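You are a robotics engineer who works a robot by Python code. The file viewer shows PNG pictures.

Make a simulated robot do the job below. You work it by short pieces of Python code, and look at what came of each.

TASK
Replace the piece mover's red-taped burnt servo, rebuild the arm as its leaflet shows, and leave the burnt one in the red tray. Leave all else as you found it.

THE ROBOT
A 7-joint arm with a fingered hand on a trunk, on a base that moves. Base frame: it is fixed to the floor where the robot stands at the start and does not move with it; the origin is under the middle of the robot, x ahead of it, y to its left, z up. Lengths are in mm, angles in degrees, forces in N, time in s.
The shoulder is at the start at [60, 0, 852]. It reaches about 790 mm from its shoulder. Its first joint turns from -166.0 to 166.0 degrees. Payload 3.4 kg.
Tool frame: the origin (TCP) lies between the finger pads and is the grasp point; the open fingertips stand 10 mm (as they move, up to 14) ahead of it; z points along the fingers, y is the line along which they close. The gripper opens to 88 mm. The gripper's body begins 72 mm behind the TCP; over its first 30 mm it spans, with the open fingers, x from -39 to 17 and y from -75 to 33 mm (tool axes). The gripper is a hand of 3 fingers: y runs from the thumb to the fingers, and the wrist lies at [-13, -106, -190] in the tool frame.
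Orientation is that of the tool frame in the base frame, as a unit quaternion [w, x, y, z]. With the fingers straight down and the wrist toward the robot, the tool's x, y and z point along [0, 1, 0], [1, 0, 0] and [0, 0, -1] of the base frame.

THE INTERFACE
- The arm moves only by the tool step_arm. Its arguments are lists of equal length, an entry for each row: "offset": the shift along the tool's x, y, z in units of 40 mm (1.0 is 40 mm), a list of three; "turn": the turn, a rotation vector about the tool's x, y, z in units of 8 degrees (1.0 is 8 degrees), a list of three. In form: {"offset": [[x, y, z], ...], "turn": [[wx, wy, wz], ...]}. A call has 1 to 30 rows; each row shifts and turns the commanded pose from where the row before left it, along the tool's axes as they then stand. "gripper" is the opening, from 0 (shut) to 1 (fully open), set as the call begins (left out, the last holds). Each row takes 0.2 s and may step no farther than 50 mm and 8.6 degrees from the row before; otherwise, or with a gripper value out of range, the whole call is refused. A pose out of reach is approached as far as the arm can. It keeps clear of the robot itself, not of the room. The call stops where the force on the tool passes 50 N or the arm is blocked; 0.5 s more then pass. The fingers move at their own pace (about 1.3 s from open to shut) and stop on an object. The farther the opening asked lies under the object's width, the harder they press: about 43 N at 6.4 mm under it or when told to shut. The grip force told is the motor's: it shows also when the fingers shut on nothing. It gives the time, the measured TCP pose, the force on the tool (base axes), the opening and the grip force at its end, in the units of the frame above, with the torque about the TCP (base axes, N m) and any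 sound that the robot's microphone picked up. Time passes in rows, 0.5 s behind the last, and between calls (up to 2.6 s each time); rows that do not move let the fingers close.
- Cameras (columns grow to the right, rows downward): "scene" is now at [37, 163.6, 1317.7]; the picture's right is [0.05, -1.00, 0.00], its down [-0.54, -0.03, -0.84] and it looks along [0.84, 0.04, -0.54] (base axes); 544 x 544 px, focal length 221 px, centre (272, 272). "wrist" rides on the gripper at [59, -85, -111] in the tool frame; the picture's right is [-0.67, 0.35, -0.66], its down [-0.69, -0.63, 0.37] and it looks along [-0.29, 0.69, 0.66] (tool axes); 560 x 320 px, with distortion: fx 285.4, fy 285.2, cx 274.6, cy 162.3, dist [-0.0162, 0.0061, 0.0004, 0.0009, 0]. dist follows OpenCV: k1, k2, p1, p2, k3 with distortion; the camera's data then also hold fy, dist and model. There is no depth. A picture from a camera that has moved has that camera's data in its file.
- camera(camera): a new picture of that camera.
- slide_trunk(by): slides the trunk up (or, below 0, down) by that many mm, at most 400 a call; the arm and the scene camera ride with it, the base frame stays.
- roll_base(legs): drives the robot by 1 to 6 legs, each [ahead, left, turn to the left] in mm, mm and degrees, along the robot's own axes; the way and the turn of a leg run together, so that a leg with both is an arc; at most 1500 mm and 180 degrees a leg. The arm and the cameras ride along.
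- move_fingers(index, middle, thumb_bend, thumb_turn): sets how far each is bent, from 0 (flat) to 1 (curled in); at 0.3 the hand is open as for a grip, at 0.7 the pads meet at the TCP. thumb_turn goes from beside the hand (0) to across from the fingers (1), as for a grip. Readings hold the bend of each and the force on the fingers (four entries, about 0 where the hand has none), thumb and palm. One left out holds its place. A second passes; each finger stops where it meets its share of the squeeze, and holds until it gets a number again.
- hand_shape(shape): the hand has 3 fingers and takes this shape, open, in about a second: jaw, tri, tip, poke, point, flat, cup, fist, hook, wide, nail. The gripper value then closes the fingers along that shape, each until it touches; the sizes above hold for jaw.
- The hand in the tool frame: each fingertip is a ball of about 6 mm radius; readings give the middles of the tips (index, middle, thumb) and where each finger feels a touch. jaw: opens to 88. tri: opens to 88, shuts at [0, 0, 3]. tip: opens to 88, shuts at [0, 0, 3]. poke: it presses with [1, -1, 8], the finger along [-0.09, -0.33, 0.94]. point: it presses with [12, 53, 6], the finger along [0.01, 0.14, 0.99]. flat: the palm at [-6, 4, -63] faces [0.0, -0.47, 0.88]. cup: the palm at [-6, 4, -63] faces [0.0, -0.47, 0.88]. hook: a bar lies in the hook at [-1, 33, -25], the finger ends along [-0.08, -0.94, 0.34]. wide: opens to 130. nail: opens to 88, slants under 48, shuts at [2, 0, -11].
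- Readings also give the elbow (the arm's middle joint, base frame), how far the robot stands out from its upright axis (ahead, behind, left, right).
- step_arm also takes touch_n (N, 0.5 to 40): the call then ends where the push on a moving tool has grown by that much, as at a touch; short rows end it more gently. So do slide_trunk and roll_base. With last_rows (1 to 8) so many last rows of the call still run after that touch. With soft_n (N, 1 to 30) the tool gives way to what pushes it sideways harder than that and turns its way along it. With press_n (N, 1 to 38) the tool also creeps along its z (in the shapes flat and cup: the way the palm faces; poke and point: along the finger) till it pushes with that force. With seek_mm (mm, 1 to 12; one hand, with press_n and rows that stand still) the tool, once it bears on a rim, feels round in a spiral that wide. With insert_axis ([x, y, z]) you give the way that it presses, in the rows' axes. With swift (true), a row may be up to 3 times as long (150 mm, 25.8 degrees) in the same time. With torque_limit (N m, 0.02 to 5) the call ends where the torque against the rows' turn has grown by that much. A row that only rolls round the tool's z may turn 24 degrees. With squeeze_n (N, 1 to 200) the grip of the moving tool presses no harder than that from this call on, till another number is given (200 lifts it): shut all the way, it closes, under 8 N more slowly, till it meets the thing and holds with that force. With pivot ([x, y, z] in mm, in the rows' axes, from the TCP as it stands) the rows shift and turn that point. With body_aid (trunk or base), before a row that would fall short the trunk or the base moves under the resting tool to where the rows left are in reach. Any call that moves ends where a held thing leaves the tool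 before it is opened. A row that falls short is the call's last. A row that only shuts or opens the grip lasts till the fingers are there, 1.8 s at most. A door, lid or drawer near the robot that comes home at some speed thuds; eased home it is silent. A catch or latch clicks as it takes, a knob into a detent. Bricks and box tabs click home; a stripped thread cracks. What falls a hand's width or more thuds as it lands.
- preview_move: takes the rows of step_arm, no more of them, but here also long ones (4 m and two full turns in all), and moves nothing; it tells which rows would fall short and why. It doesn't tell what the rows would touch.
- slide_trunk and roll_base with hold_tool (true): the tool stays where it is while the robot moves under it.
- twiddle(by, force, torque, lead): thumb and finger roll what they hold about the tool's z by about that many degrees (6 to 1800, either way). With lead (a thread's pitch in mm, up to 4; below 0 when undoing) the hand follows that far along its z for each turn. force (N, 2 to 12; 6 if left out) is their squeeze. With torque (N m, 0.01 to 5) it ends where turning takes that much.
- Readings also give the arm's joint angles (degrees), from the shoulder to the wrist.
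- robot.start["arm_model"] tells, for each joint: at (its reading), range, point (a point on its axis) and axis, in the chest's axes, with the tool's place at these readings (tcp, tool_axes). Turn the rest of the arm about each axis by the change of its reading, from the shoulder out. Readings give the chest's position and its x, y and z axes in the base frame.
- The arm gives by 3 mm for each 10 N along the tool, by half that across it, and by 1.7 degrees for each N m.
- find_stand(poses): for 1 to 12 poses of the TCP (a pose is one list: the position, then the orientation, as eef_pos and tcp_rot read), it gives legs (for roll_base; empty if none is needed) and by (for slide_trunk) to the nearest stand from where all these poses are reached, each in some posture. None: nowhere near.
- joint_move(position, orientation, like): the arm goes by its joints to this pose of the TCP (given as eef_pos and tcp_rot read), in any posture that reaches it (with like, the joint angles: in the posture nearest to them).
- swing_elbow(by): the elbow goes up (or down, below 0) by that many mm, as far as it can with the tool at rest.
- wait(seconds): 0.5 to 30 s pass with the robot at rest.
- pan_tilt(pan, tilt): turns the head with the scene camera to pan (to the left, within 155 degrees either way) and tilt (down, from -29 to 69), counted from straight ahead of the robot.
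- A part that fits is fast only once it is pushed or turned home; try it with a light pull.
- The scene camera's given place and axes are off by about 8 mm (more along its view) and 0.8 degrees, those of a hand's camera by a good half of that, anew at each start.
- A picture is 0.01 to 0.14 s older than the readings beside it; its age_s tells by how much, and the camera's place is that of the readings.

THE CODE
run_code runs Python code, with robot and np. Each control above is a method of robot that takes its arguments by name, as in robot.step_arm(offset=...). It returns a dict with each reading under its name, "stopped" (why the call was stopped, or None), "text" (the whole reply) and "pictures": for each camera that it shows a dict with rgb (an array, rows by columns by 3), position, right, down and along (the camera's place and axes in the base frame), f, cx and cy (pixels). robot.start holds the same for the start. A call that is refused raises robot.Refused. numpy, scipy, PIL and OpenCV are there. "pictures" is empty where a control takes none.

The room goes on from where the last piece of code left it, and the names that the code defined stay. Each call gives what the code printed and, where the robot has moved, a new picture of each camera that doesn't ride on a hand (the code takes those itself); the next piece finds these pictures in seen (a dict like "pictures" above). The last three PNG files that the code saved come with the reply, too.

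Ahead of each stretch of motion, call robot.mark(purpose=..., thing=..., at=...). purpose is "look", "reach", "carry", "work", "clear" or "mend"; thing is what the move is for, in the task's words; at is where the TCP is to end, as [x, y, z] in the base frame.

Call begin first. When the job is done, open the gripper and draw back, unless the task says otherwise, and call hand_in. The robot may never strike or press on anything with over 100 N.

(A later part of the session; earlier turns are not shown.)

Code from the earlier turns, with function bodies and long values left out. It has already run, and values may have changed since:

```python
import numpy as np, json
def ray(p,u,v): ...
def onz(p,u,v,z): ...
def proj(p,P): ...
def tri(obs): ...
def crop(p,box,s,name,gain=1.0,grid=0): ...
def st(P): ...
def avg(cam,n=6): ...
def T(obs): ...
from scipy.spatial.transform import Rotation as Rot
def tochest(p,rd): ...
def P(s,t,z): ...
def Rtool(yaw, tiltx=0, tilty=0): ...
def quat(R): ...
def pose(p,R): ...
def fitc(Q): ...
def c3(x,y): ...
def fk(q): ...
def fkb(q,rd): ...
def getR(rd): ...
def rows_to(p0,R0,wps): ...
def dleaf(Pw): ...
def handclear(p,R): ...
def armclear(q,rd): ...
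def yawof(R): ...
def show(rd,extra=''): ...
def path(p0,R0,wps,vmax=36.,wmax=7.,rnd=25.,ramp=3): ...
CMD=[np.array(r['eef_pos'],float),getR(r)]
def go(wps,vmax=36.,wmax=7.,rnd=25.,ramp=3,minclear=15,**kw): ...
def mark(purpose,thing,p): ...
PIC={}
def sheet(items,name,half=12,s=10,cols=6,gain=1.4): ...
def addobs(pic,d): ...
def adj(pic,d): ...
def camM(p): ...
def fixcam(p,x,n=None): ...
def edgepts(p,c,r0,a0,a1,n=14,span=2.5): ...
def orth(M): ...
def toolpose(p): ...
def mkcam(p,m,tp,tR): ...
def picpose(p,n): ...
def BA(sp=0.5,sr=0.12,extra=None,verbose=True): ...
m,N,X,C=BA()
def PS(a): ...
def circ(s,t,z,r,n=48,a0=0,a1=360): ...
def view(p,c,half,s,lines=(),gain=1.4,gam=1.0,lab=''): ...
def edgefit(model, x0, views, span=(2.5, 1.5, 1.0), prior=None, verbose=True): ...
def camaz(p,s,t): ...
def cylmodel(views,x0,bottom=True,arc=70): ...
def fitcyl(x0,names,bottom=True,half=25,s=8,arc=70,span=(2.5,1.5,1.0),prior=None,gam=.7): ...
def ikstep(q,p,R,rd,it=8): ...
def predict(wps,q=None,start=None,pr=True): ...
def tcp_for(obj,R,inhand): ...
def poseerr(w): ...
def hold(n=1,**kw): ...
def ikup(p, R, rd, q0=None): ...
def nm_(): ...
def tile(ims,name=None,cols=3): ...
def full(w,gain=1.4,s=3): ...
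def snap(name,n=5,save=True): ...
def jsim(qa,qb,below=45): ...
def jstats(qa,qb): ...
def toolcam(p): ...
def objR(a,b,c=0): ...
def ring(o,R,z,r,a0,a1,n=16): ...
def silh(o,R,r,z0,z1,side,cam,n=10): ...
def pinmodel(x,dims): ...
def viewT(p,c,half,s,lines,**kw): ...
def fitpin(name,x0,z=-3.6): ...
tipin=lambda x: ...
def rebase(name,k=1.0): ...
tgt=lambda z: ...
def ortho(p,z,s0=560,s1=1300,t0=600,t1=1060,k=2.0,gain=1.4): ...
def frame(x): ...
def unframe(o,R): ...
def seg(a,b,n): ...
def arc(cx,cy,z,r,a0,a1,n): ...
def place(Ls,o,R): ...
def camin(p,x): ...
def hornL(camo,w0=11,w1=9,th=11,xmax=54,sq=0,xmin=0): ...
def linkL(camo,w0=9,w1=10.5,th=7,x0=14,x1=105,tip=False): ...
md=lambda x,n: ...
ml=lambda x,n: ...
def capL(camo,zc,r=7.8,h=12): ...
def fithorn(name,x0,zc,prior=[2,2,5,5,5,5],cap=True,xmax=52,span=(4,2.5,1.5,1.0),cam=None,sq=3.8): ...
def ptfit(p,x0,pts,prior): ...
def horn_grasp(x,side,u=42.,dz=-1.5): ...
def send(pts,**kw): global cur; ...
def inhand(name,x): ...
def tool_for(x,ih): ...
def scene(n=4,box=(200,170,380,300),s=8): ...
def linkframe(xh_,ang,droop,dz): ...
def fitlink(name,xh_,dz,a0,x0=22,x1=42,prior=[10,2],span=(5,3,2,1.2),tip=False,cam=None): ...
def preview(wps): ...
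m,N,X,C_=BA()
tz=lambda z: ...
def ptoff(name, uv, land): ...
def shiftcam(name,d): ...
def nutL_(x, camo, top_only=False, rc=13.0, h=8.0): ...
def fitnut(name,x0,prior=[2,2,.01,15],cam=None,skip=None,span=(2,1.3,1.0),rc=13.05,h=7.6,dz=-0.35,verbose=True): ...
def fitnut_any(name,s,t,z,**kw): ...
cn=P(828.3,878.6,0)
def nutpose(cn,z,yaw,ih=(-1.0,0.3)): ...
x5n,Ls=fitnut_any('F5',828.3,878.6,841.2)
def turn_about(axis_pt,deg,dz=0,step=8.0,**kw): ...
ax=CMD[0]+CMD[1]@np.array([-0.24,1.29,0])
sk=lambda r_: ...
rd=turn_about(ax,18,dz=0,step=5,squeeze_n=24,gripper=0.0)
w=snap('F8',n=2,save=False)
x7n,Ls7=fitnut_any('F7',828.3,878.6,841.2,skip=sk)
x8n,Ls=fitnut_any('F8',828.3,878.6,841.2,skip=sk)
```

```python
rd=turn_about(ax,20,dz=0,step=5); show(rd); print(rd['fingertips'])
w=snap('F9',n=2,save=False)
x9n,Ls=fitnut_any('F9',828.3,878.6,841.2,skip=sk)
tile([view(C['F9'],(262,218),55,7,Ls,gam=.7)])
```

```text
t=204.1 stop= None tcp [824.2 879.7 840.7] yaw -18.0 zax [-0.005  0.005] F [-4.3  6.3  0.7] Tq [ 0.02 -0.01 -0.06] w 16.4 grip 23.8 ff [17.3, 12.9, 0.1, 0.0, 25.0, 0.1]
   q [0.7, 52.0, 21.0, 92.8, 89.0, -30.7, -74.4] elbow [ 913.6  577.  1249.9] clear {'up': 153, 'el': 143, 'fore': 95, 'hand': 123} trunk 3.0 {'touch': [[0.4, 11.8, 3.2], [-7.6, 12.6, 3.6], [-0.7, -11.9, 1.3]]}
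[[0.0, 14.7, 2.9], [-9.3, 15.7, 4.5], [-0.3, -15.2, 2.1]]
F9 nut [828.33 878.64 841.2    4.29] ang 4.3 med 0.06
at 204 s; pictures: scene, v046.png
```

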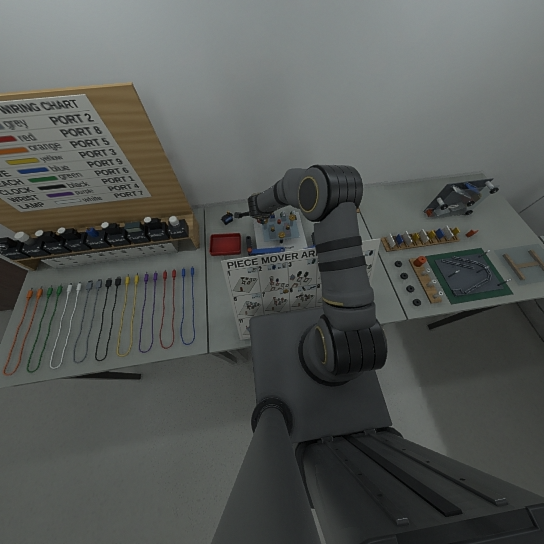

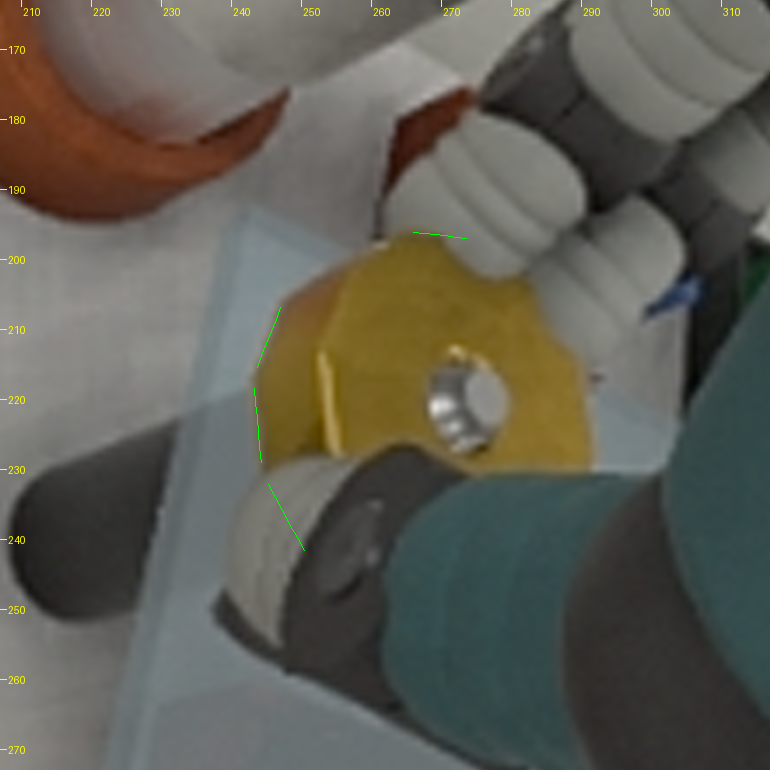

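```python
print(st(CMD[0]),st(ax))
rd=turn_about(ax,12,dz=0,step=4); show(rd); print(rd['fingertips'])
w=snap('F10',n=2,save=False)
x9n,Ls=fitnut_any('F10',828.3,878.6,841.2,skip=sk)
tile([view(C['F10'],(262,218),55,7,Ls,gam=.7)])
```

```text
[828.3 878.5 839.8] [829.  879.7 840.8]
 t=205.2 stop= None tcp [824.4 877.9 840.4] yaw -5.7 zax [-0.008 -0.003] F [-7.   2.4  1.1] Tq [ 0.06 -0.   -0.04] w 15.4 grip 23.9 ff [10.3, 12.8, 0.0, 0.1, 20.6, 0.0]
   q [3.3, 50.8, 20.4, 94.9, 83.8, -21.3, -80.8] elbow [ 922.7  572.7 1255.8] clear {'up': 157, 'el': 148, 'fore': 94, 'hand': 121} trunk 3.0 {'touch': [[5.9, 9.1, 2.1], [-7.1, 12.9, 4.4], [-5.9, -11.2, 1.9]]}
[[8.9, 10.8, 2.1], [-7.4, 16.8, 3.4], [-5.8, -14.8, 2.5]]
F10 nut [828.41 878.92 841.2    8.56] ang 8.6 med 0.1
at 205 s; pictures: scene, v047.png
```

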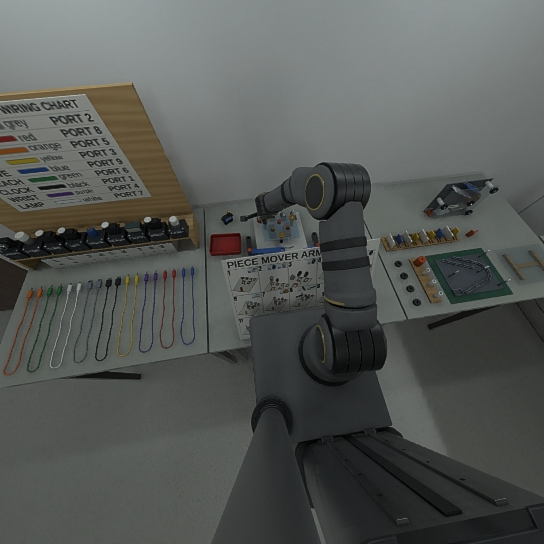

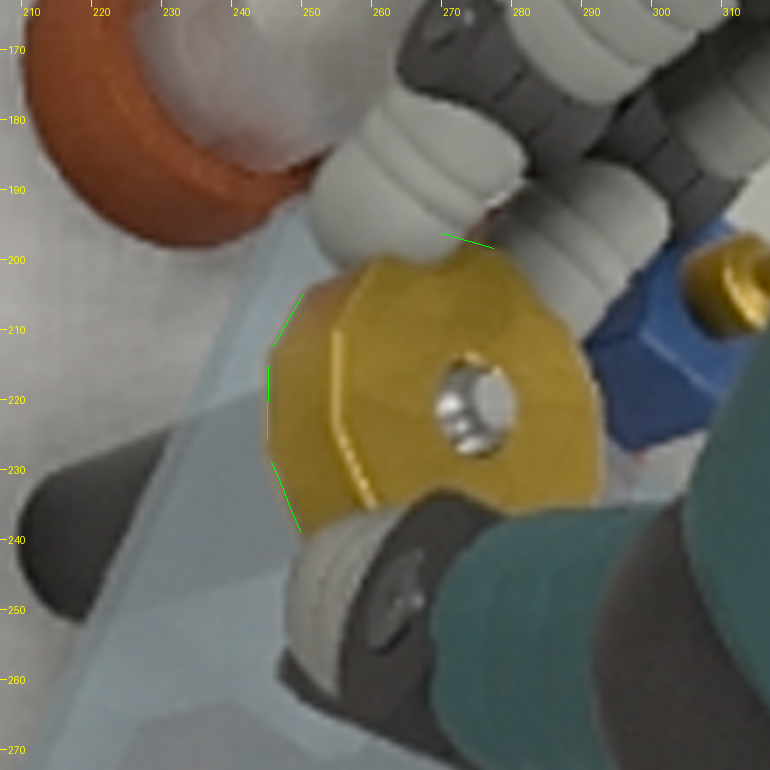

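```python
rd=hold(1,gripper=0.42,squeeze_n=10); show(rd)
w=snap('F11',save=False); print(poseerr(w))
def nutheight(name,stud,uv=None):
    s_=st(X[stud]); c=C[name]
    # stud top: small bright disc; fit the nut with s,t tied to the stud seen in the same picture
    xs=edgefit(lambda x,n:[circ(x[0],x[1],s_[2],2.15,16,0,337)],s_[:2],{name:c},prior=[2,2],span=(3,2,1.2),verbose=False) if uv is None else st(onz(c,*uv,s_[2]))[:2]
    return xs
rd=turn_about(CMD[0].copy(),-66,step=14); show(rd)
w=snap('F12',save=False); print(poseerr(w))
tile([viewT(PIC[k],(262,218),35,8,[],gam=.7) for k in('F5','F11','F12')])
for k in('F5','F11','F12'): fitnut_any(k,828.3,878.6,841.2)
```

```text
t=207.6 stop= None tcp [822.6 877.3 841.2] yaw -5.7 zax [-0.008 -0.003] F [-0.7 -0.1  0.5] Tq [ 0.01  0.01 -0.01] w 37.0 grip 0.1 ff [0.1, 0.1, 0.1, 0.0, 0.0, 0.0]
   q [3.1, 50.8, 20.5, 94.9, 84.0, -21.5, -80.8] elbow [ 922.7  572.7 1255.8] clear {'up': 156, 'el': 148, 'fore': 94, 'hand': 121} trunk 3.0 {'mean force': [-0.53, 1.24, -0.02]}
(array([-5.8, -1.2,  1.6]), array([0.17, 0.37, 0.3 ]))
 t=209.1 stop= None tcp [828.5 878.3 840. ] yaw -72.0 zax [-0.001  0.002] F [0.2 0.8 1.6] Tq [ 0.01 -0.07  0.01] w 37.9 grip 0.0 ff [0.0, 0.2, 0.0, 0.0, 0.0, 0.0]
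   q [-9.3, 67.1, 22.6, 63.0, 116.2, -70.4, -56.1] elbow [ 867.   597.1 1188. ] clear {'up': 109, 'el': 80, 'fore': 101, 'hand': 182} trunk 3.0 {}
(array([-0.3, -0.2, -0.1]), array([ 0.24, -0.05,  0.08]))
F5 nut [828.87 879.18 841.2    2.89] ang 2.9 med 0.1
F11 nut [828.38 878.66 841.2   -2.48] ang 27.5 med 0.3
F12 nut [828.58 879.08 841.2   27.91] ang 27.9 med 0.18
at 209 s; pictures: scene, v048.png
```

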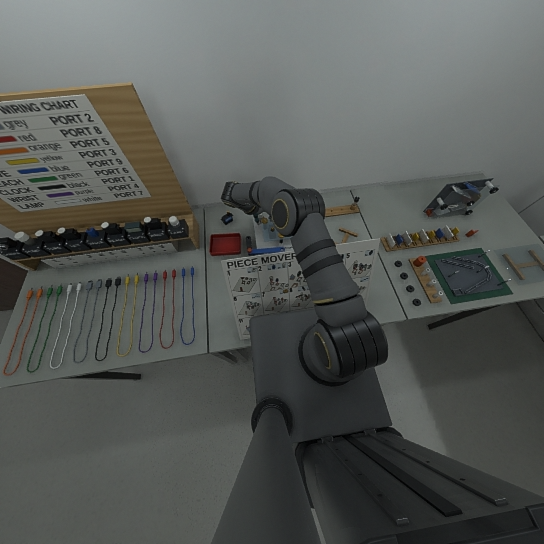

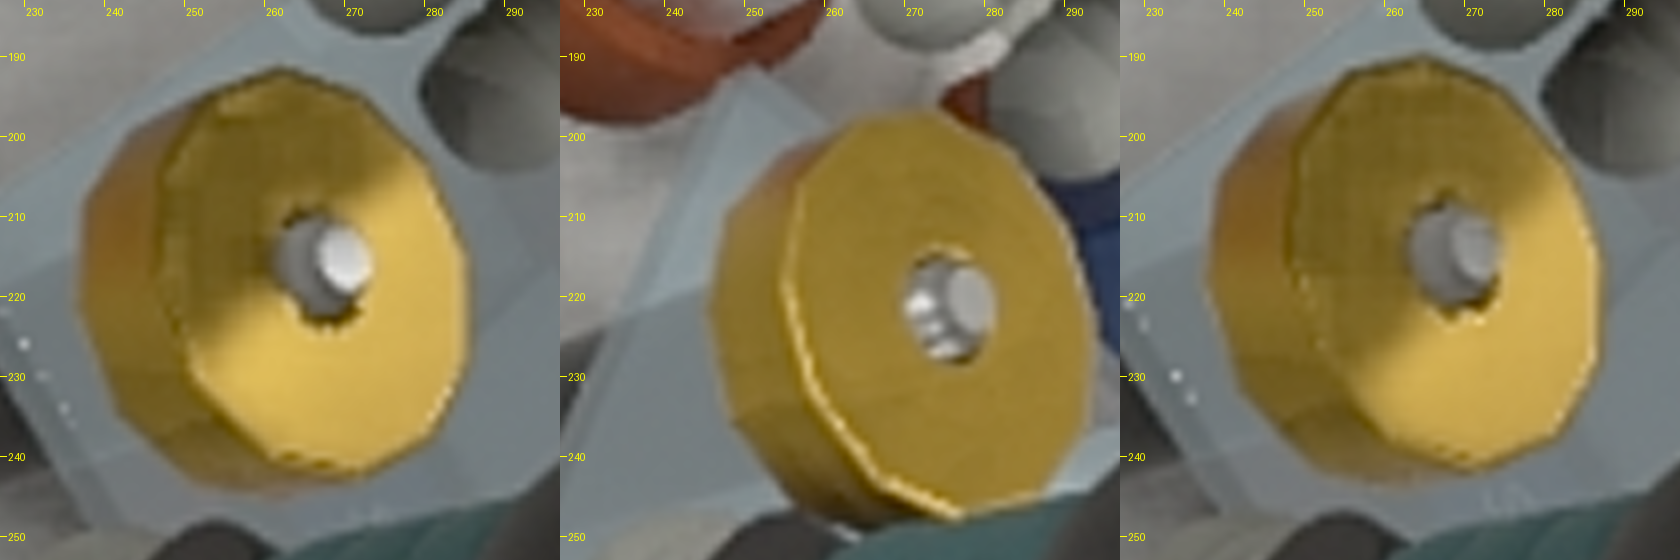

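```python
def stroke_pts(axis_pt,deg,corr,step,dz=0,rampdeg=25):
    p0,R0=CMD[0].copy(),CMD[1].copy(); n=int(np.ceil(abs(deg)/step)); pts=[]
    for i in range(1,n+1):
        a=deg*i/n; Rz=Rot.from_euler('z',a,degrees=True).as_matrix()
        pts.append((axis_pt+Rz@(p0-axis_pt)+corr*min(1,abs(a)/rampdeg)+[0,0,dz*i/n],Rz@R0))
    return pts
def brief(rd,lab=''): print(lab,'t=%.1f'%rd['clock'],rd['stopped'],st(rd['eef_pos']),'yaw %.0f'%yawof(getR(rd)),'F',st(rd['contact_force']),'Tz',rd['torque'][2],'w',rd['gripper_width'],'tips',np.round(rd['fingertips'],0).tolist(),'q',np.round(rd['joint angles']).tolist())
def undo_stroke(deg=72,corr=P(4,0,0),dz=0,sq=10,op=0.38,back=True):
    a=CMD[0]+CMD[1]@np.array([-1.0,0.5,0])
    rd=hold(1,gripper=0.0,squeeze_n=sq); brief(rd,'shut')
    rd=send(stroke_pts(a,deg,corr,10,dz)); brief(rd,'turn')
    if back:
        rd=hold(1,gripper=op)
        rd=send(stroke_pts(a+corr+[0,0,dz],-deg,-corr,18)); brief(rd,'back')
    return rd
for i in range(4): rd=undo_stroke(dz=0.2)
w=snap('F13',save=False); print(poseerr(w))
tile([viewT(PIC[k],(262,218),35,8,[],gam=.7) for k in('F12','F13')])
fitnut_any('F13',828.3,878.6,841.2)
```

```text
shut t=210.6 None [828.5 878.4 839.7] yaw -72 F [-0.1  0.2  2.1] Tz -0.01 w 22.5 tips [[5.0, 16.0, 3.0], [-10.0, 14.0, 3.0], [0.0, -18.0, 2.0]] q [-9.0, 67.0, 23.0, 63.0, 116.0, -70.0, -56.0]
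turn t=212.7 None [830.8 877.1 840.7] yaw 0 F [-1.   4.5  0.9] Tz -0.06 w 19.5 tips [[4.0, 16.0, 3.0], [-9.0, 14.0, 3.0], [0.0, -15.0, 2.0]] q [5.0, 50.0, 20.0, 96.0, 78.0, -17.0, -82.0]
Traceback (most recent call last):
  File "code78", line 17, in <module>
    for i in range(4): rd=undo_stroke(dz=0.2)
                          ~~~~~~~~~~~^^^^^^^^
  File "code78", line 15, in undo_stroke
    rd=send(stroke_pts(a+corr+[0,0,dz],-deg,-corr,18)); brief(rd,'back')
  File "code54", line 5, in send
    rd=robot.step_arm(offset=o,turn=t_,**kw); cur=rd; LOG.append(((p0.copy(),R0.copy()),pts,kw,{k:v for k,v in rd.items() if k!='pictures'}))
Refused: row 1 steps farther than a row can; nothing moved
at 215 s; pictures: scene
```

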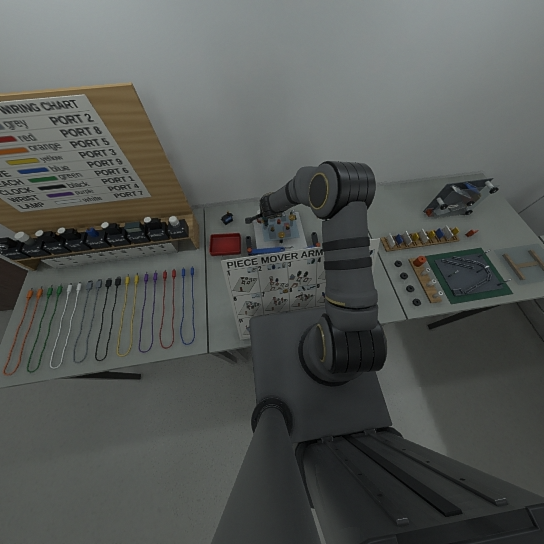

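```python
def back_stroke(a,deg,corr):
    for stp in(14.5,12,8.4):
        try: return send(stroke_pts(a,deg,corr,stp,rampdeg=abs(deg)))
        except robot.Refused: continue
def undo_stroke(deg=72,corr=P(2,0,0),dz=0,sq=10,op=0.38,back=True):
    a=CMD[0]+CMD[1]@np.array([-1.0,0.5,0])
    rd=hold(1,gripper=0.0,squeeze_n=sq)
    rd=send(stroke_pts(a,deg,corr,9,dz)); brief(rd,'turn')
    if back:
        rd=hold(1,gripper=op)
        rd=back_stroke(a+corr+[0,0,dz],-deg,-corr); brief(rd,'back')
    return rd
rd=back_stroke(CMD[0]+CMD[1]@np.array([-1.0,0.5,0]),-72,-P(4,0,0)); brief(rd)
for i in range(3): rd=undo_stroke(dz=0.2)
w=snap('F13',save=False); print(poseerr(w))
tile([viewT(PIC[k],(262,218),35,8,[],gam=.7) for k in('F12','F13')])
_=fitnut_any('F13',828.3,878.6,841.2)
```

```text
t=216.0 None [826.9 877.2 841.8] yaw -72 F [-0.  -0.6  1.2] Tz 0.02 w 31.3 tips [[5.0, 22.0, 4.0], [-8.0, 23.0, 3.0], [0.0, -22.0, 3.0]] q [-9.0, 67.0, 23.0, 63.0, 116.0, -70.0, -56.0]
turn t=219.6 None [830.8 876.4 840.4] yaw 0 F [0.4 2.5 2.1] Tz 0.0 w 14.2 tips [[4.0, 17.0, 4.0], [-10.0, 14.0, 2.0], [0.0, -15.0, 3.0]] q [5.0, 50.0, 20.0, 96.0, 79.0, -16.0, -83.0]
back t=222.6 None [827.9 878.4 841.3] yaw -72 F [-0.9 -0.1  1.2] Tz -0.03 w 31.3 tips [[5.0, 22.0, 3.0], [-9.0, 23.0, 4.0], [-1.0, -24.0, 3.0]] q [-9.0, 67.0, 23.0, 63.0, 117.0, -71.0, -56.0]
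turn t=225.8 None [829.9 876.4 840.4] yaw 0 F [-0.2  4.5  1.5] Tz -0.03 w 16.6 tips [[5.0, 17.0, 4.0], [-9.0, 14.0, 3.0], [1.0, -14.0, 2.0]] q [5.0, 50.0, 20.0, 96.0, 78.0, -16.0, -81.0]
back t=229.5 None [826.1 876.7 840.6] yaw -72 F [0.8 0.1 0.5] Tz -0.02 w 31.4 tips [[5.0, 23.0, 4.0], [-9.0, 22.0, 3.0], [-0.0, -24.0, 3.0]] q [-9.0, 67.0, 23.0, 63.0, 116.0, -71.0, -56.0]
turn t=233.0 None [829.7 877.2 841.4] yaw 0 F [1.2 4.3 1.1] Tz -0.01 w 15.6 tips [[6.0, 18.0, 4.0], [-9.0, 14.0, 4.0], [1.0, -16.0, 3.0]] q [5.0, 50.0, 20.0, 96.0, 78.0, -17.0, -82.0]
back t=236.4 None [827.3 877.2 840. ] yaw -72 F [ 0.5 -0.2  0. ] Tz -0.01 w 33.0 tips [[6.0, 22.0, 3.0], [-10.0, 23.0, 3.0], [-0.0, -23.0, 3.0]] q [-9.0, 67.0, 23.0, 63.0, 116.0, -71.0, -56.0]
(array([-0.8, -1.2, -0.2]), array([ 0.13, -0.04,  0.02]))
F13 nut [829.24 878.69 841.2   -1.06] ang 28.9 med 0.14
at 236 s; pictures: scene, v049.png
```

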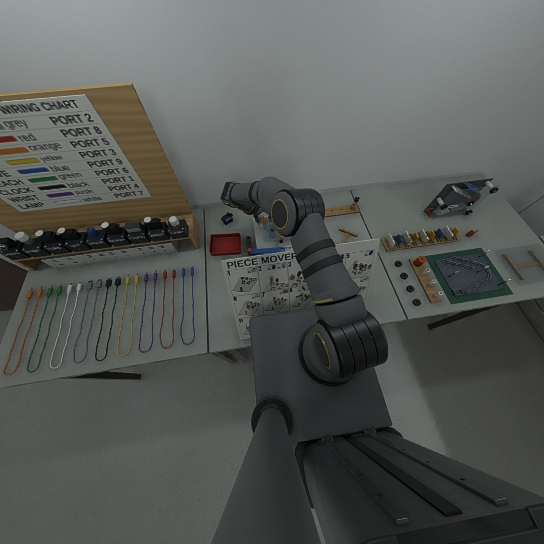

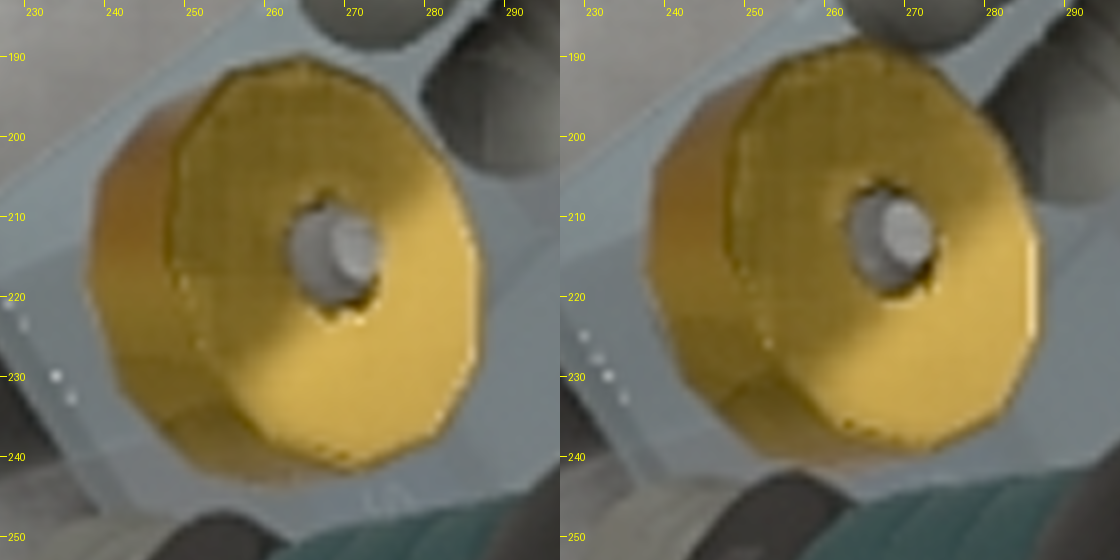

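```python
def nutrise(name,stud,z0=841.2,uv=None,show_=True):
    s_=st(X[stud]); c=C[name]
    xs=st(onz(c,*uv,s_[2]))[:2]
    x,Ls=fitnut_any(name,xs[0],xs[1],z0,prior=[.02,.02,4,15],span=(2.5,1.5,1))
    return x,view(c,x[:3],35,8,Ls+[PS([xs[0],xs[1],s_[2]]),circ(xs[0],xs[1],s_[2],2.15)],gam=.7,lab=name)
ims=[nutrise(k,'nutL',uv=uv)[1] for k,uv in(('F5',(269.9,215.5)),('F12',(271.2,214.2)),('F13',(270.1,211.7)))]
tile(ims)
```

```text
F5 nut [829.4  878.96 840.54   3.43] ang 3.4 med 0.18
F12 nut [828.81 878.94 840.88  25.47] ang 25.5 med 0.18
F13 nut [829.19 878.87 841.41  -0.4 ] ang 29.6 med 0.16
at 236 s; pictures: v050.png
```

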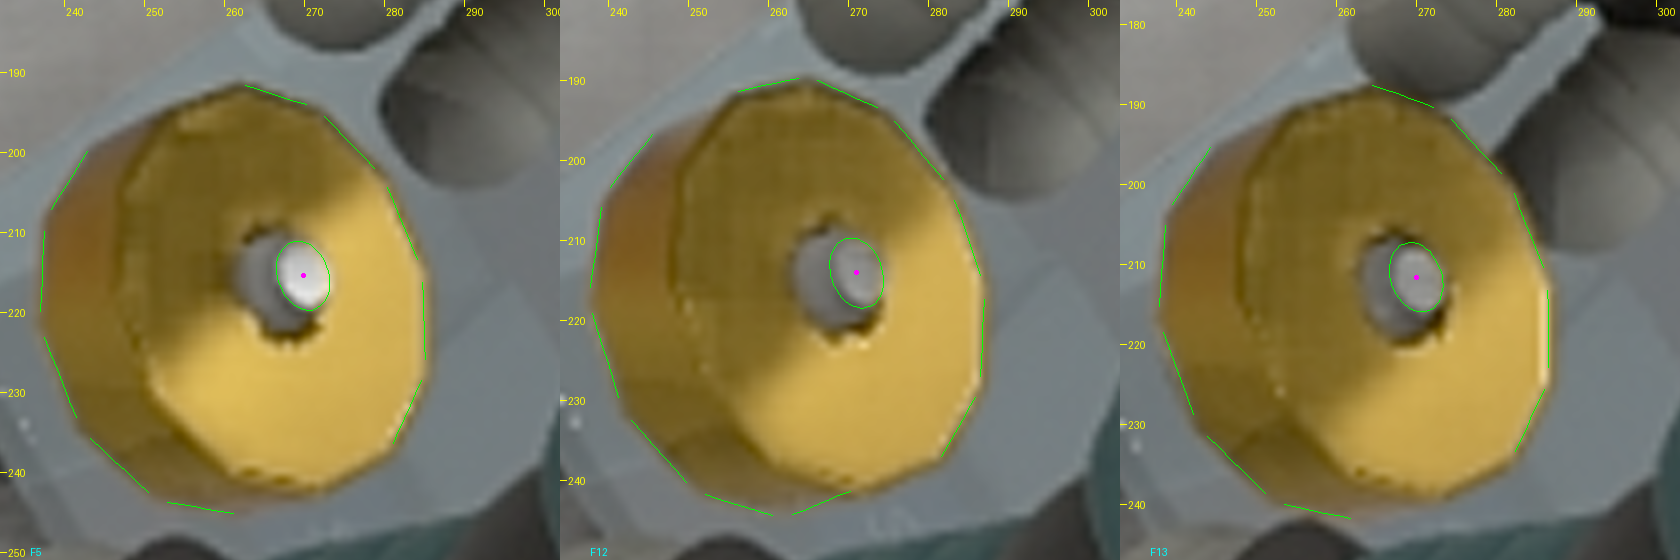

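```python
def undo_pull(deg=72,corr=P(1.0,1.0,0),pitch=1.0,sq=10,op=0.40,lift=3.2,lab=''):
    a=CMD[0]+CMD[1]@np.array([-1.0,0.5,0]); dz=pitch*deg/360
    rd=hold(1,gripper=0.0,squeeze_n=sq)
    pts=stroke_pts(a,deg,corr,9,dz); n=len(pts)
    pts=[(p+[0,0,lift*max(0,i-(n-4))/3],R) for i,(p,R) in enumerate(pts)]; pts+=[pts[-1]]*2
    rd=send(pts); mf=st(rd['mean force']); brief(rd,lab+'turn'); print('    mean force',mf,'grip',rd['finger forces'])
    return rd,mf,(a+corr+[0,0,dz+lift],-deg,-corr+[0,0,-lift],op)
def go_back(b):
    hold(1,gripper=b[3]); return back_stroke(*b[:3])
for i in range(3):
    rd,mf,b=undo_pull()
    w=snap('G%d'%i,n=1,save=False)
    if mf[2]>-1.5: print('free?'); break
    rd=go_back(b); brief(rd,'back')
tile([viewT(PIC['G%d'%k],(262,218),35,7,[],gam=.7) for k in range(i+1)])
```

```text
turn t=239.8 None [829.2 878.9 842.4] yaw 0 F [ 1.8 -0.4 -5.9] Tz -0.04 w 18.7 tips [[6.0, 18.0, 3.0], [-10.0, 14.0, 3.0], [0.0, -15.0, 1.0]] q [5.0, 50.0, 20.0, 96.0, 81.0, -17.0, -84.0]
    mean force [ 0.3  0.2 -4.4] grip [6.1, 2.3, 0.0, 0.0, 8.4, 0.0]
back t=243.2 None [827.6 877.1 841.5] yaw -72 F [-0.4 -0.1  1.5] Tz 0.0 w 32.4 tips [[6.0, 24.0, 4.0], [-10.0, 23.0, 3.0], [-0.0, -25.0, 3.0]] q [-9.0, 67.0, 23.0, 63.0, 116.0, -71.0, -56.0]
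turn t=246.7 None [830.  878.1 841.3] yaw 0 F [ 1.6  2.5 -3.1] Tz 0.0 w 15.3 tips [[6.0, 16.0, 4.0], [-10.0, 14.0, 3.0], [-1.0, -16.0, 3.0]] q [5.0, 50.0, 20.0, 96.0, 80.0, -17.0, -83.0]
    mean force [ 1.8  1.3 -4.7] grip [9.1, 3.0, 0.0, 0.0, 9.3, 0.0]
back t=250.5 None [827.2 878.8 840.8] yaw -72 F [ 0.4 -0.3 -0.1] Tz 0.02 w 36.4 tips [[5.0, 24.0, 3.0], [-10.0, 24.0, 3.0], [-0.0, -25.0, 1.0]] q [-9.0, 67.0, 23.0, 63.0, 116.0, -71.0, -56.0]
turn t=254.4 None [829.  876.9 842.1] yaw 0 F [ 2.3  2.3 -4.4] Tz -0.02 w 19.6 tips [[4.0, 17.0, 3.0], [-10.0, 13.0, 4.0], [-0.0, -15.0, 2.0]] q [5.0, 50.0, 20.0, 96.0, 80.0, -17.0, -84.0]
    mean force [ 2.3  2.1 -4.5] grip [5.7, 4.3, 0.0, 0.1, 6.5, 0.1]
back t=257.8 None [826.7 876.  840.5] yaw -72 F [0.1 0.4 0.1] Tz 0.0 w 35.5 tips [[5.0, 24.0, 4.0], [-9.0, 24.0, 3.0], [-0.0, -24.0, 3.0]] q [-9.0, 67.0, 23.0, 64.0, 116.0, -71.0, -56.0]
at 258 s; pictures: scene, v051.png
```

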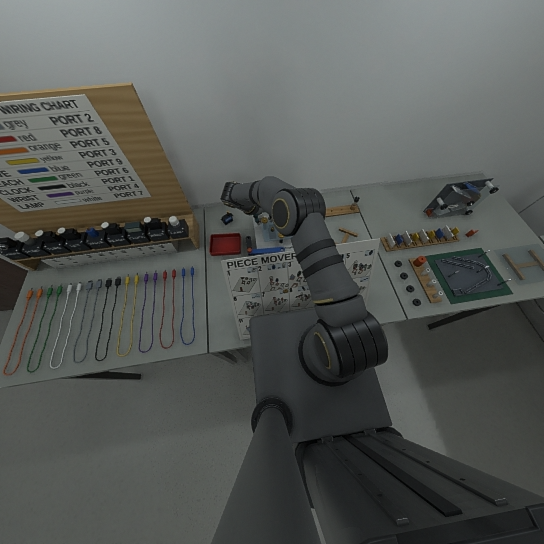

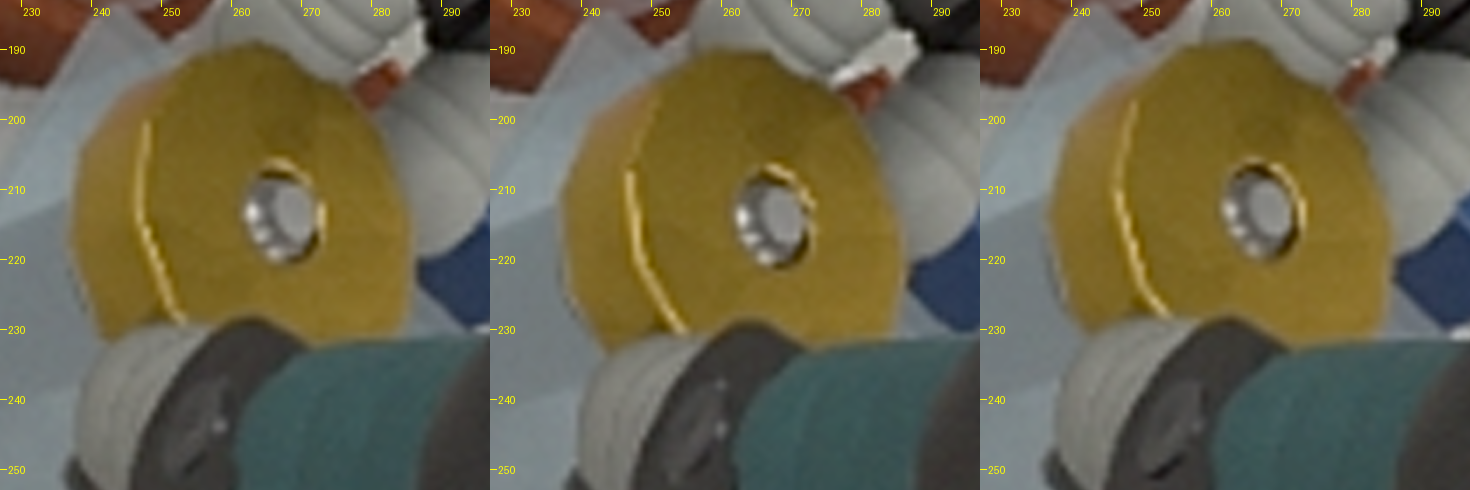

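```python
free=False
for i in range(4):
    rd,mf,b=undo_pull(corr=P(0.5,1.5,0))
    w=snap('G%d'%i,n=1,save=False)
    if mf[2]>-1.5: print('free?'); free=True; break
    rd=go_back(b)
tile([viewT(PIC['G%d'%k],(262,218),35,6,[],gam=.7) for k in range(i+1)],cols=4)
```

```text
turn t=261.4 None [829.7 878.6 841.3] yaw -0 F [ 6.7  2.  -4.1] Tz -0.06 w 16.5 tips [[5.0, 16.0, 4.0], [-9.0, 13.0, 3.0], [1.0, -16.0, 2.0]] q [5.0, 50.0, 20.0, 96.0, 80.0, -17.0, -83.0]
    mean force [ 5.2  1.6 -4.3] grip [7.4, 4.0, 0.0, 0.1, 8.4, 0.0]
turn t=269.1 None [829.  878.  841.5] yaw 0 F [ 3.3  3.7 -6.4] Tz -0.02 w 15.9 tips [[6.0, 16.0, 3.0], [-9.0, 14.0, 3.0], [-0.0, -15.0, 3.0]] q [6.0, 50.0, 21.0, 96.0, 81.0, -17.0, -85.0]
    mean force [ 2.2  3.3 -6.3] grip [8.2, 4.0, 0.0, 0.0, 8.0, 0.1]
turn t=276.4 None [829.1 876.4 842.5] yaw 0 F [ 4.5 -0.7 -4.1] Tz -0.07 w 19.6 tips [[4.0, 18.0, 4.0], [-9.0, 14.0, 3.0], [0.0, -15.0, 2.0]] q [6.0, 50.0, 21.0, 96.0, 81.0, -17.0, -84.0]
    mean force [ 3.8 -0.  -3.6] grip [5.4, 3.9, 0.0, 0.0, 8.0, 0.0]
turn t=283.8 None [829.  876.7 841.9] yaw 0 F [ 4.5  3.  -5. ] Tz -0.04 w 19.2 tips [[6.0, 18.0, 3.0], [-9.0, 15.0, 4.0], [-1.0, -15.0, 3.0]] q [6.0, 50.0, 21.0, 96.0, 81.0, -17.0, -84.0]
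    mean force [ 3.4  3.1 -4.6] grip [5.4, 5.4, 0.1, 0.0, 6.6, 0.1]
at 288 s; pictures: scene, v052.png
```

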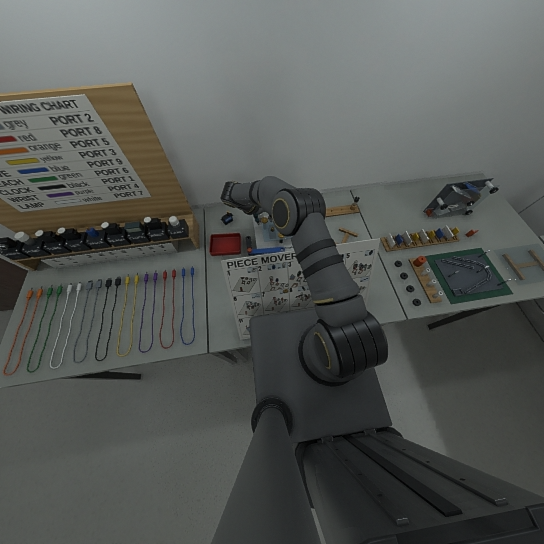

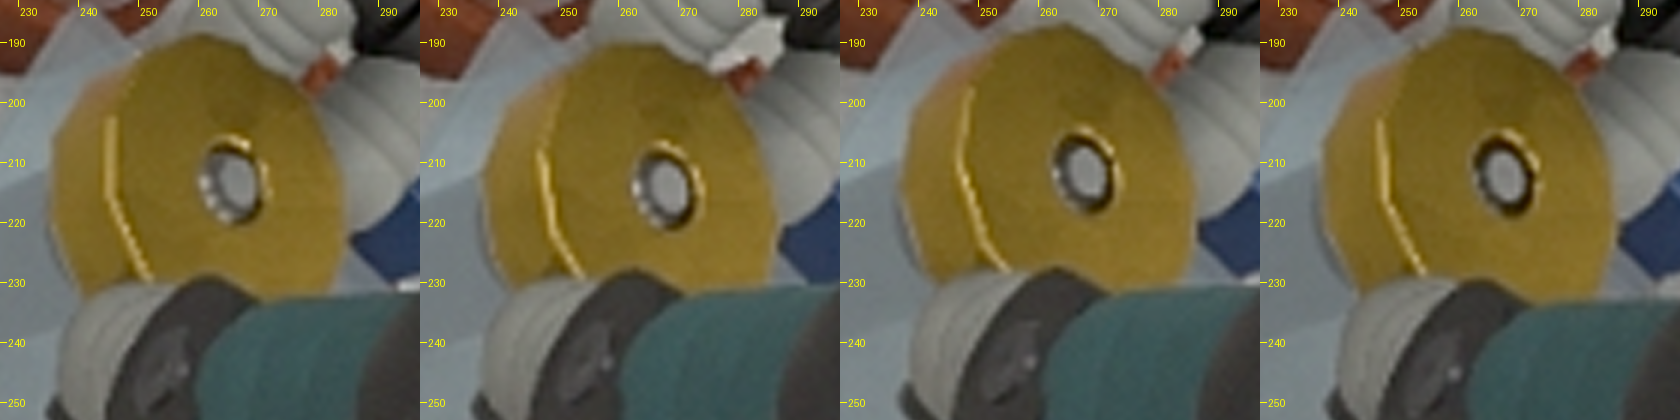

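```python
w=snap('G5',save=False); rebase('G5',0.7)
cnL=P(828.4,878.6,0); Rk=Rtool(-50)
mark('work','the rear left nut, spin it up the stud',cnL+[0,0,852])
rd=go([(CMD[0]+[0,0,14],CMD[1]),(cnL+P(9,0,870),Rk)],vmax=10,wmax=8,ramp=2,rnd=5)
rd=robot.hand_shape(shape='poke'); cur=rd; show(rd); print(rd['fingertips'])
w=snap('G6'); print(poseerr(w))
```

```text
t=291.3 stop= None tcp [836.  877.3 868.7] yaw -50.1 zax [-0.006 -0.004] F [ 0.6  0.1 -0.4] Tq [ 0.01 -0.   -0.03] w 0.0 grip 0.1 ff [0.0, 0.0, 0.0, 0.1, 0.0, 0.0]
   q [-2.6, 54.6, 24.6, 81.6, 107.6, -55.8, -66.4] elbow [ 899.7  581.6 1239.4] clear {'up': 148, 'el': 134, 'fore': 115, 'hand': 148} trunk 3.0 {}
[[2.7, 5.1, 4.1], [-7.7, -3.0, -37.9], [9.2, 2.1, -32.5]]
(array([-0.7, -1.7, -0.8]), array([0.07, 0.41, 0.03]))
at 291 s; pictures: scene, v053.png
```

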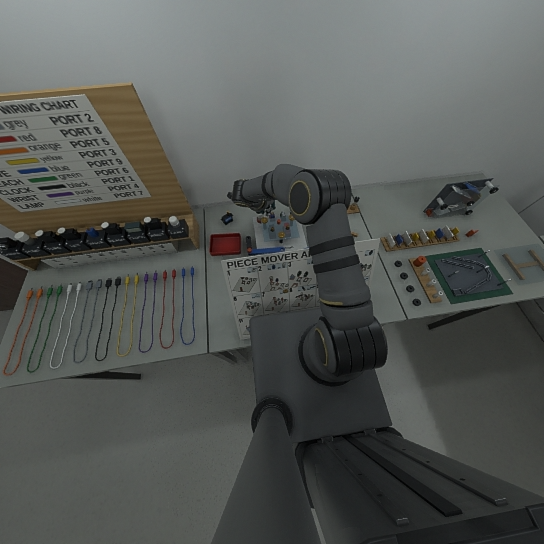

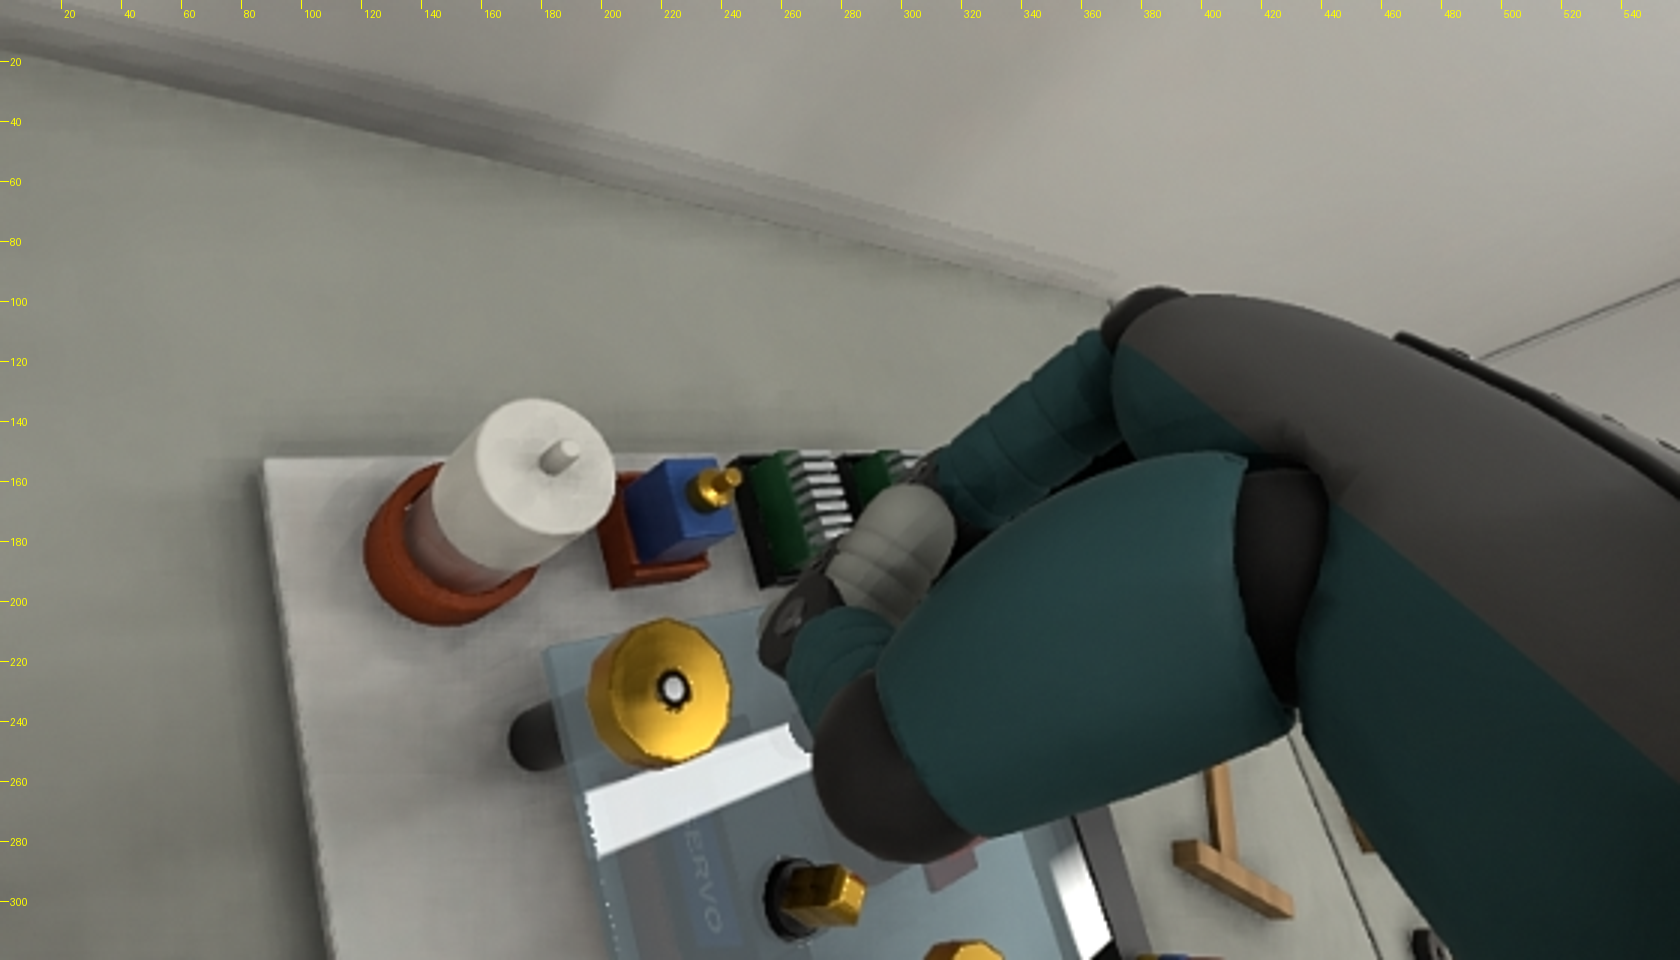

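```python
d=ptoff('G6',c3(674,688),'nutL'); print(st(d)); shiftcam('G6',d*0.7); rebase('G6',0.8)
cnL=np.array([X['nutL'][0],X['nutL'][1],0])
def tipat(cn,ang,r,z,tip): return cn+P(r*np.cos(np.radians(ang)),r*np.sin(np.radians(ang)),z)-Rk@np.array([tip[0],tip[1],0])
tipi=np.array([2,3,3.])
rd=go([(tipat(cnL,0,9,858,tipi),Rk)],vmax=5,ramp=1); print(rd['fingertips'],st(rd['eef_pos']))
tipi=np.array(rd['fingertips'][0])
rd=go([(tipat(cnL,0,9,855,tipi),Rk),(tipat(cnL,0,9,847,tipi),Rk)],vmax=2,ramp=1,rnd=1,touch_n=2); show(rd); print(rd['fingertips'])
def tipw(rd): return st(np.array(rd['eef_pos'])+getR(rd)@np.array(rd['fingertips'][0])-cnL)
print(tipw(rd))
```

```text
[-0.7  0.   0. ]
[[2.3, 0.2, 3.4], [-7.9, -2.6, -39.2], [5.3, -2.4, -34.6]] [837.7 875.7 856.8]
 t=294.1 stop= stopped in row 7: the force on the tool changed by as much as was asked; the commanded pose now lies on the row's line, as far along as the tool got tcp [838.5 878.  852.6] yaw -50.1 zax [0.004 0.002] F [-0.2 -0.8 -0.4] Tq [0.01 0.03 0.  ] w 0.0 grip 0.1 ff [0.1, 0.0, 0.0, 0.0, 0.0, 0.0]
   q [-3.4, 56.8, 23.3, 81.2, 105.6, -54.7, -64.1] elbow [ 894.   587.  1230.2] clear {'up': 142, 'el': 124, 'fore': 107, 'hand': 146} trunk 3.0 {}
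[[2.1, 0.6, 2.5], [-7.9, -2.6, -39.2], [5.3, -2.4, -34.6]]
[  9.3   1.8 850.1]
at 294 s; pictures: scene
```

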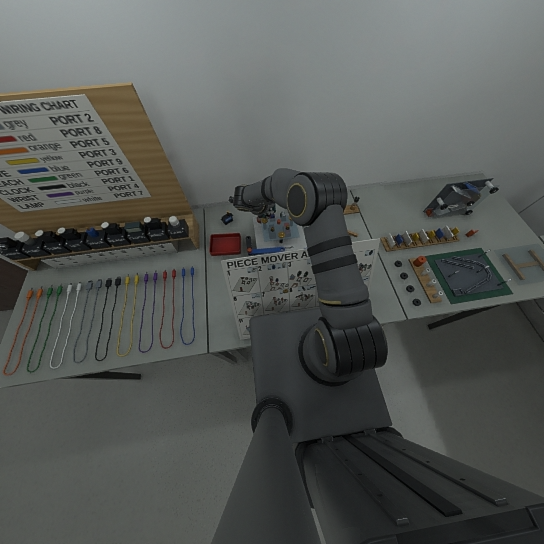

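```python
def crank(cn,turns,r=9.0,bl=1.5,step=24,pre=3,press=4.0,a0=0):
    # circle of the commanded pose, starting where it stands (taken to be at angle a0)
    p0,R0=CMD[0].copy(),CMD[1].copy(); n=int(round(abs(turns)*360/step)); sg=np.sign(turns)
    def off(a):
        a=np.radians(a); return P(r*np.cos(a)+bl*np.tanh(-3*sg*np.sin(a)),r*np.sin(a)+0.5*bl*np.tanh(3*sg*np.cos(a)),0)
    base=p0-P(r*np.cos(np.radians(a0)),r*np.sin(np.radians(a0)),0)
    pts=[(p0,R0)]*pre+[(base+off(a0+turns*360*(i+1)/n),R0) for i in range(n)]
    for i in range(0,len(pts),30):
        z=CMD[0][2]; seg_=[(np.r_[p[:2],z],R) for p,R in pts[i:i+30]]
        rd=send(seg_,press_n=press,insert_axis=[0,0,1])
        CMD[0]=np.r_[seg_[-1][0][:2],rd['eef_pos'][2]]
        if rd['stopped']: break
    return rd
rd=crank(cnL,1,pre=4); show(rd); print(rd['fingertips'],tipw(rd))
w=snap('G7',save=False); tile([viewT(w,(255,218),45,8,[],gam=.7)])
```

```text
t=298.4 stop= None tcp [838.1 877.2 850.9] yaw -50.1 zax [0.006 0.004] F [ 0.2 -2.5  5.6] Tq [ 0.    0.03 -0.01] w 0.0 grip 0.0 ff [7.3, 0.1, 0.0, 0.0, 0.0, 0.0]
   q [-3.4, 57.3, 23.4, 80.7, 105.5, -54.8, -64.2] elbow [ 894.9  585.  1228.2] clear {'up': 140, 'el': 122, 'fore': 107, 'hand': 148} trunk 3.0 {'touch': [[3.8, 2.6, 9.2], None, None]}
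[[2.2, 1.0, 1.9], [-7.9, -2.6, -39.2], [5.5, -3.1, -34.1]] [  9.2   1.3 849. ]
at 299 s; pictures: scene, v054.png
```

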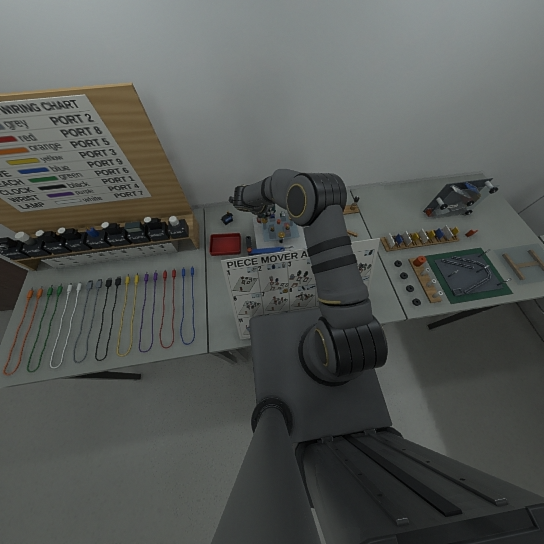

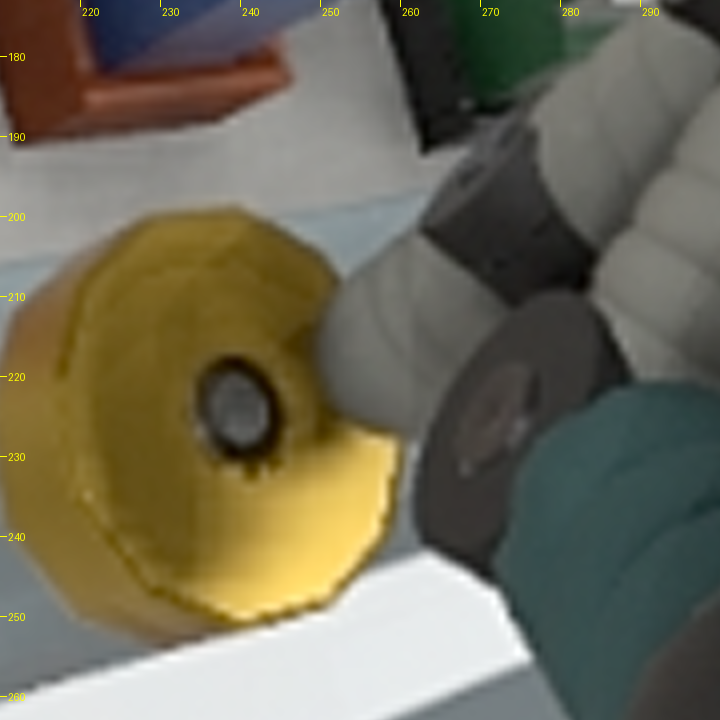

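```python
ims=[nutrise(k,'nutL',z0=843.2,uv=uv)[1] for k,uv in(('G6',c3(674,688.5)),('G7',(239.8,224.1)))]
tile(ims+[viewT(PIC['G5'],(262,218),35,8,[],gam=.7)])
```

```text
G6 nut [828.4  878.22 842.57  21.19] ang 21.2 med 0.25
G7 nut [828.5  878.3  842.79  10.45] ang 10.5 med 0.14
at 299 s; pictures: v055.png
```

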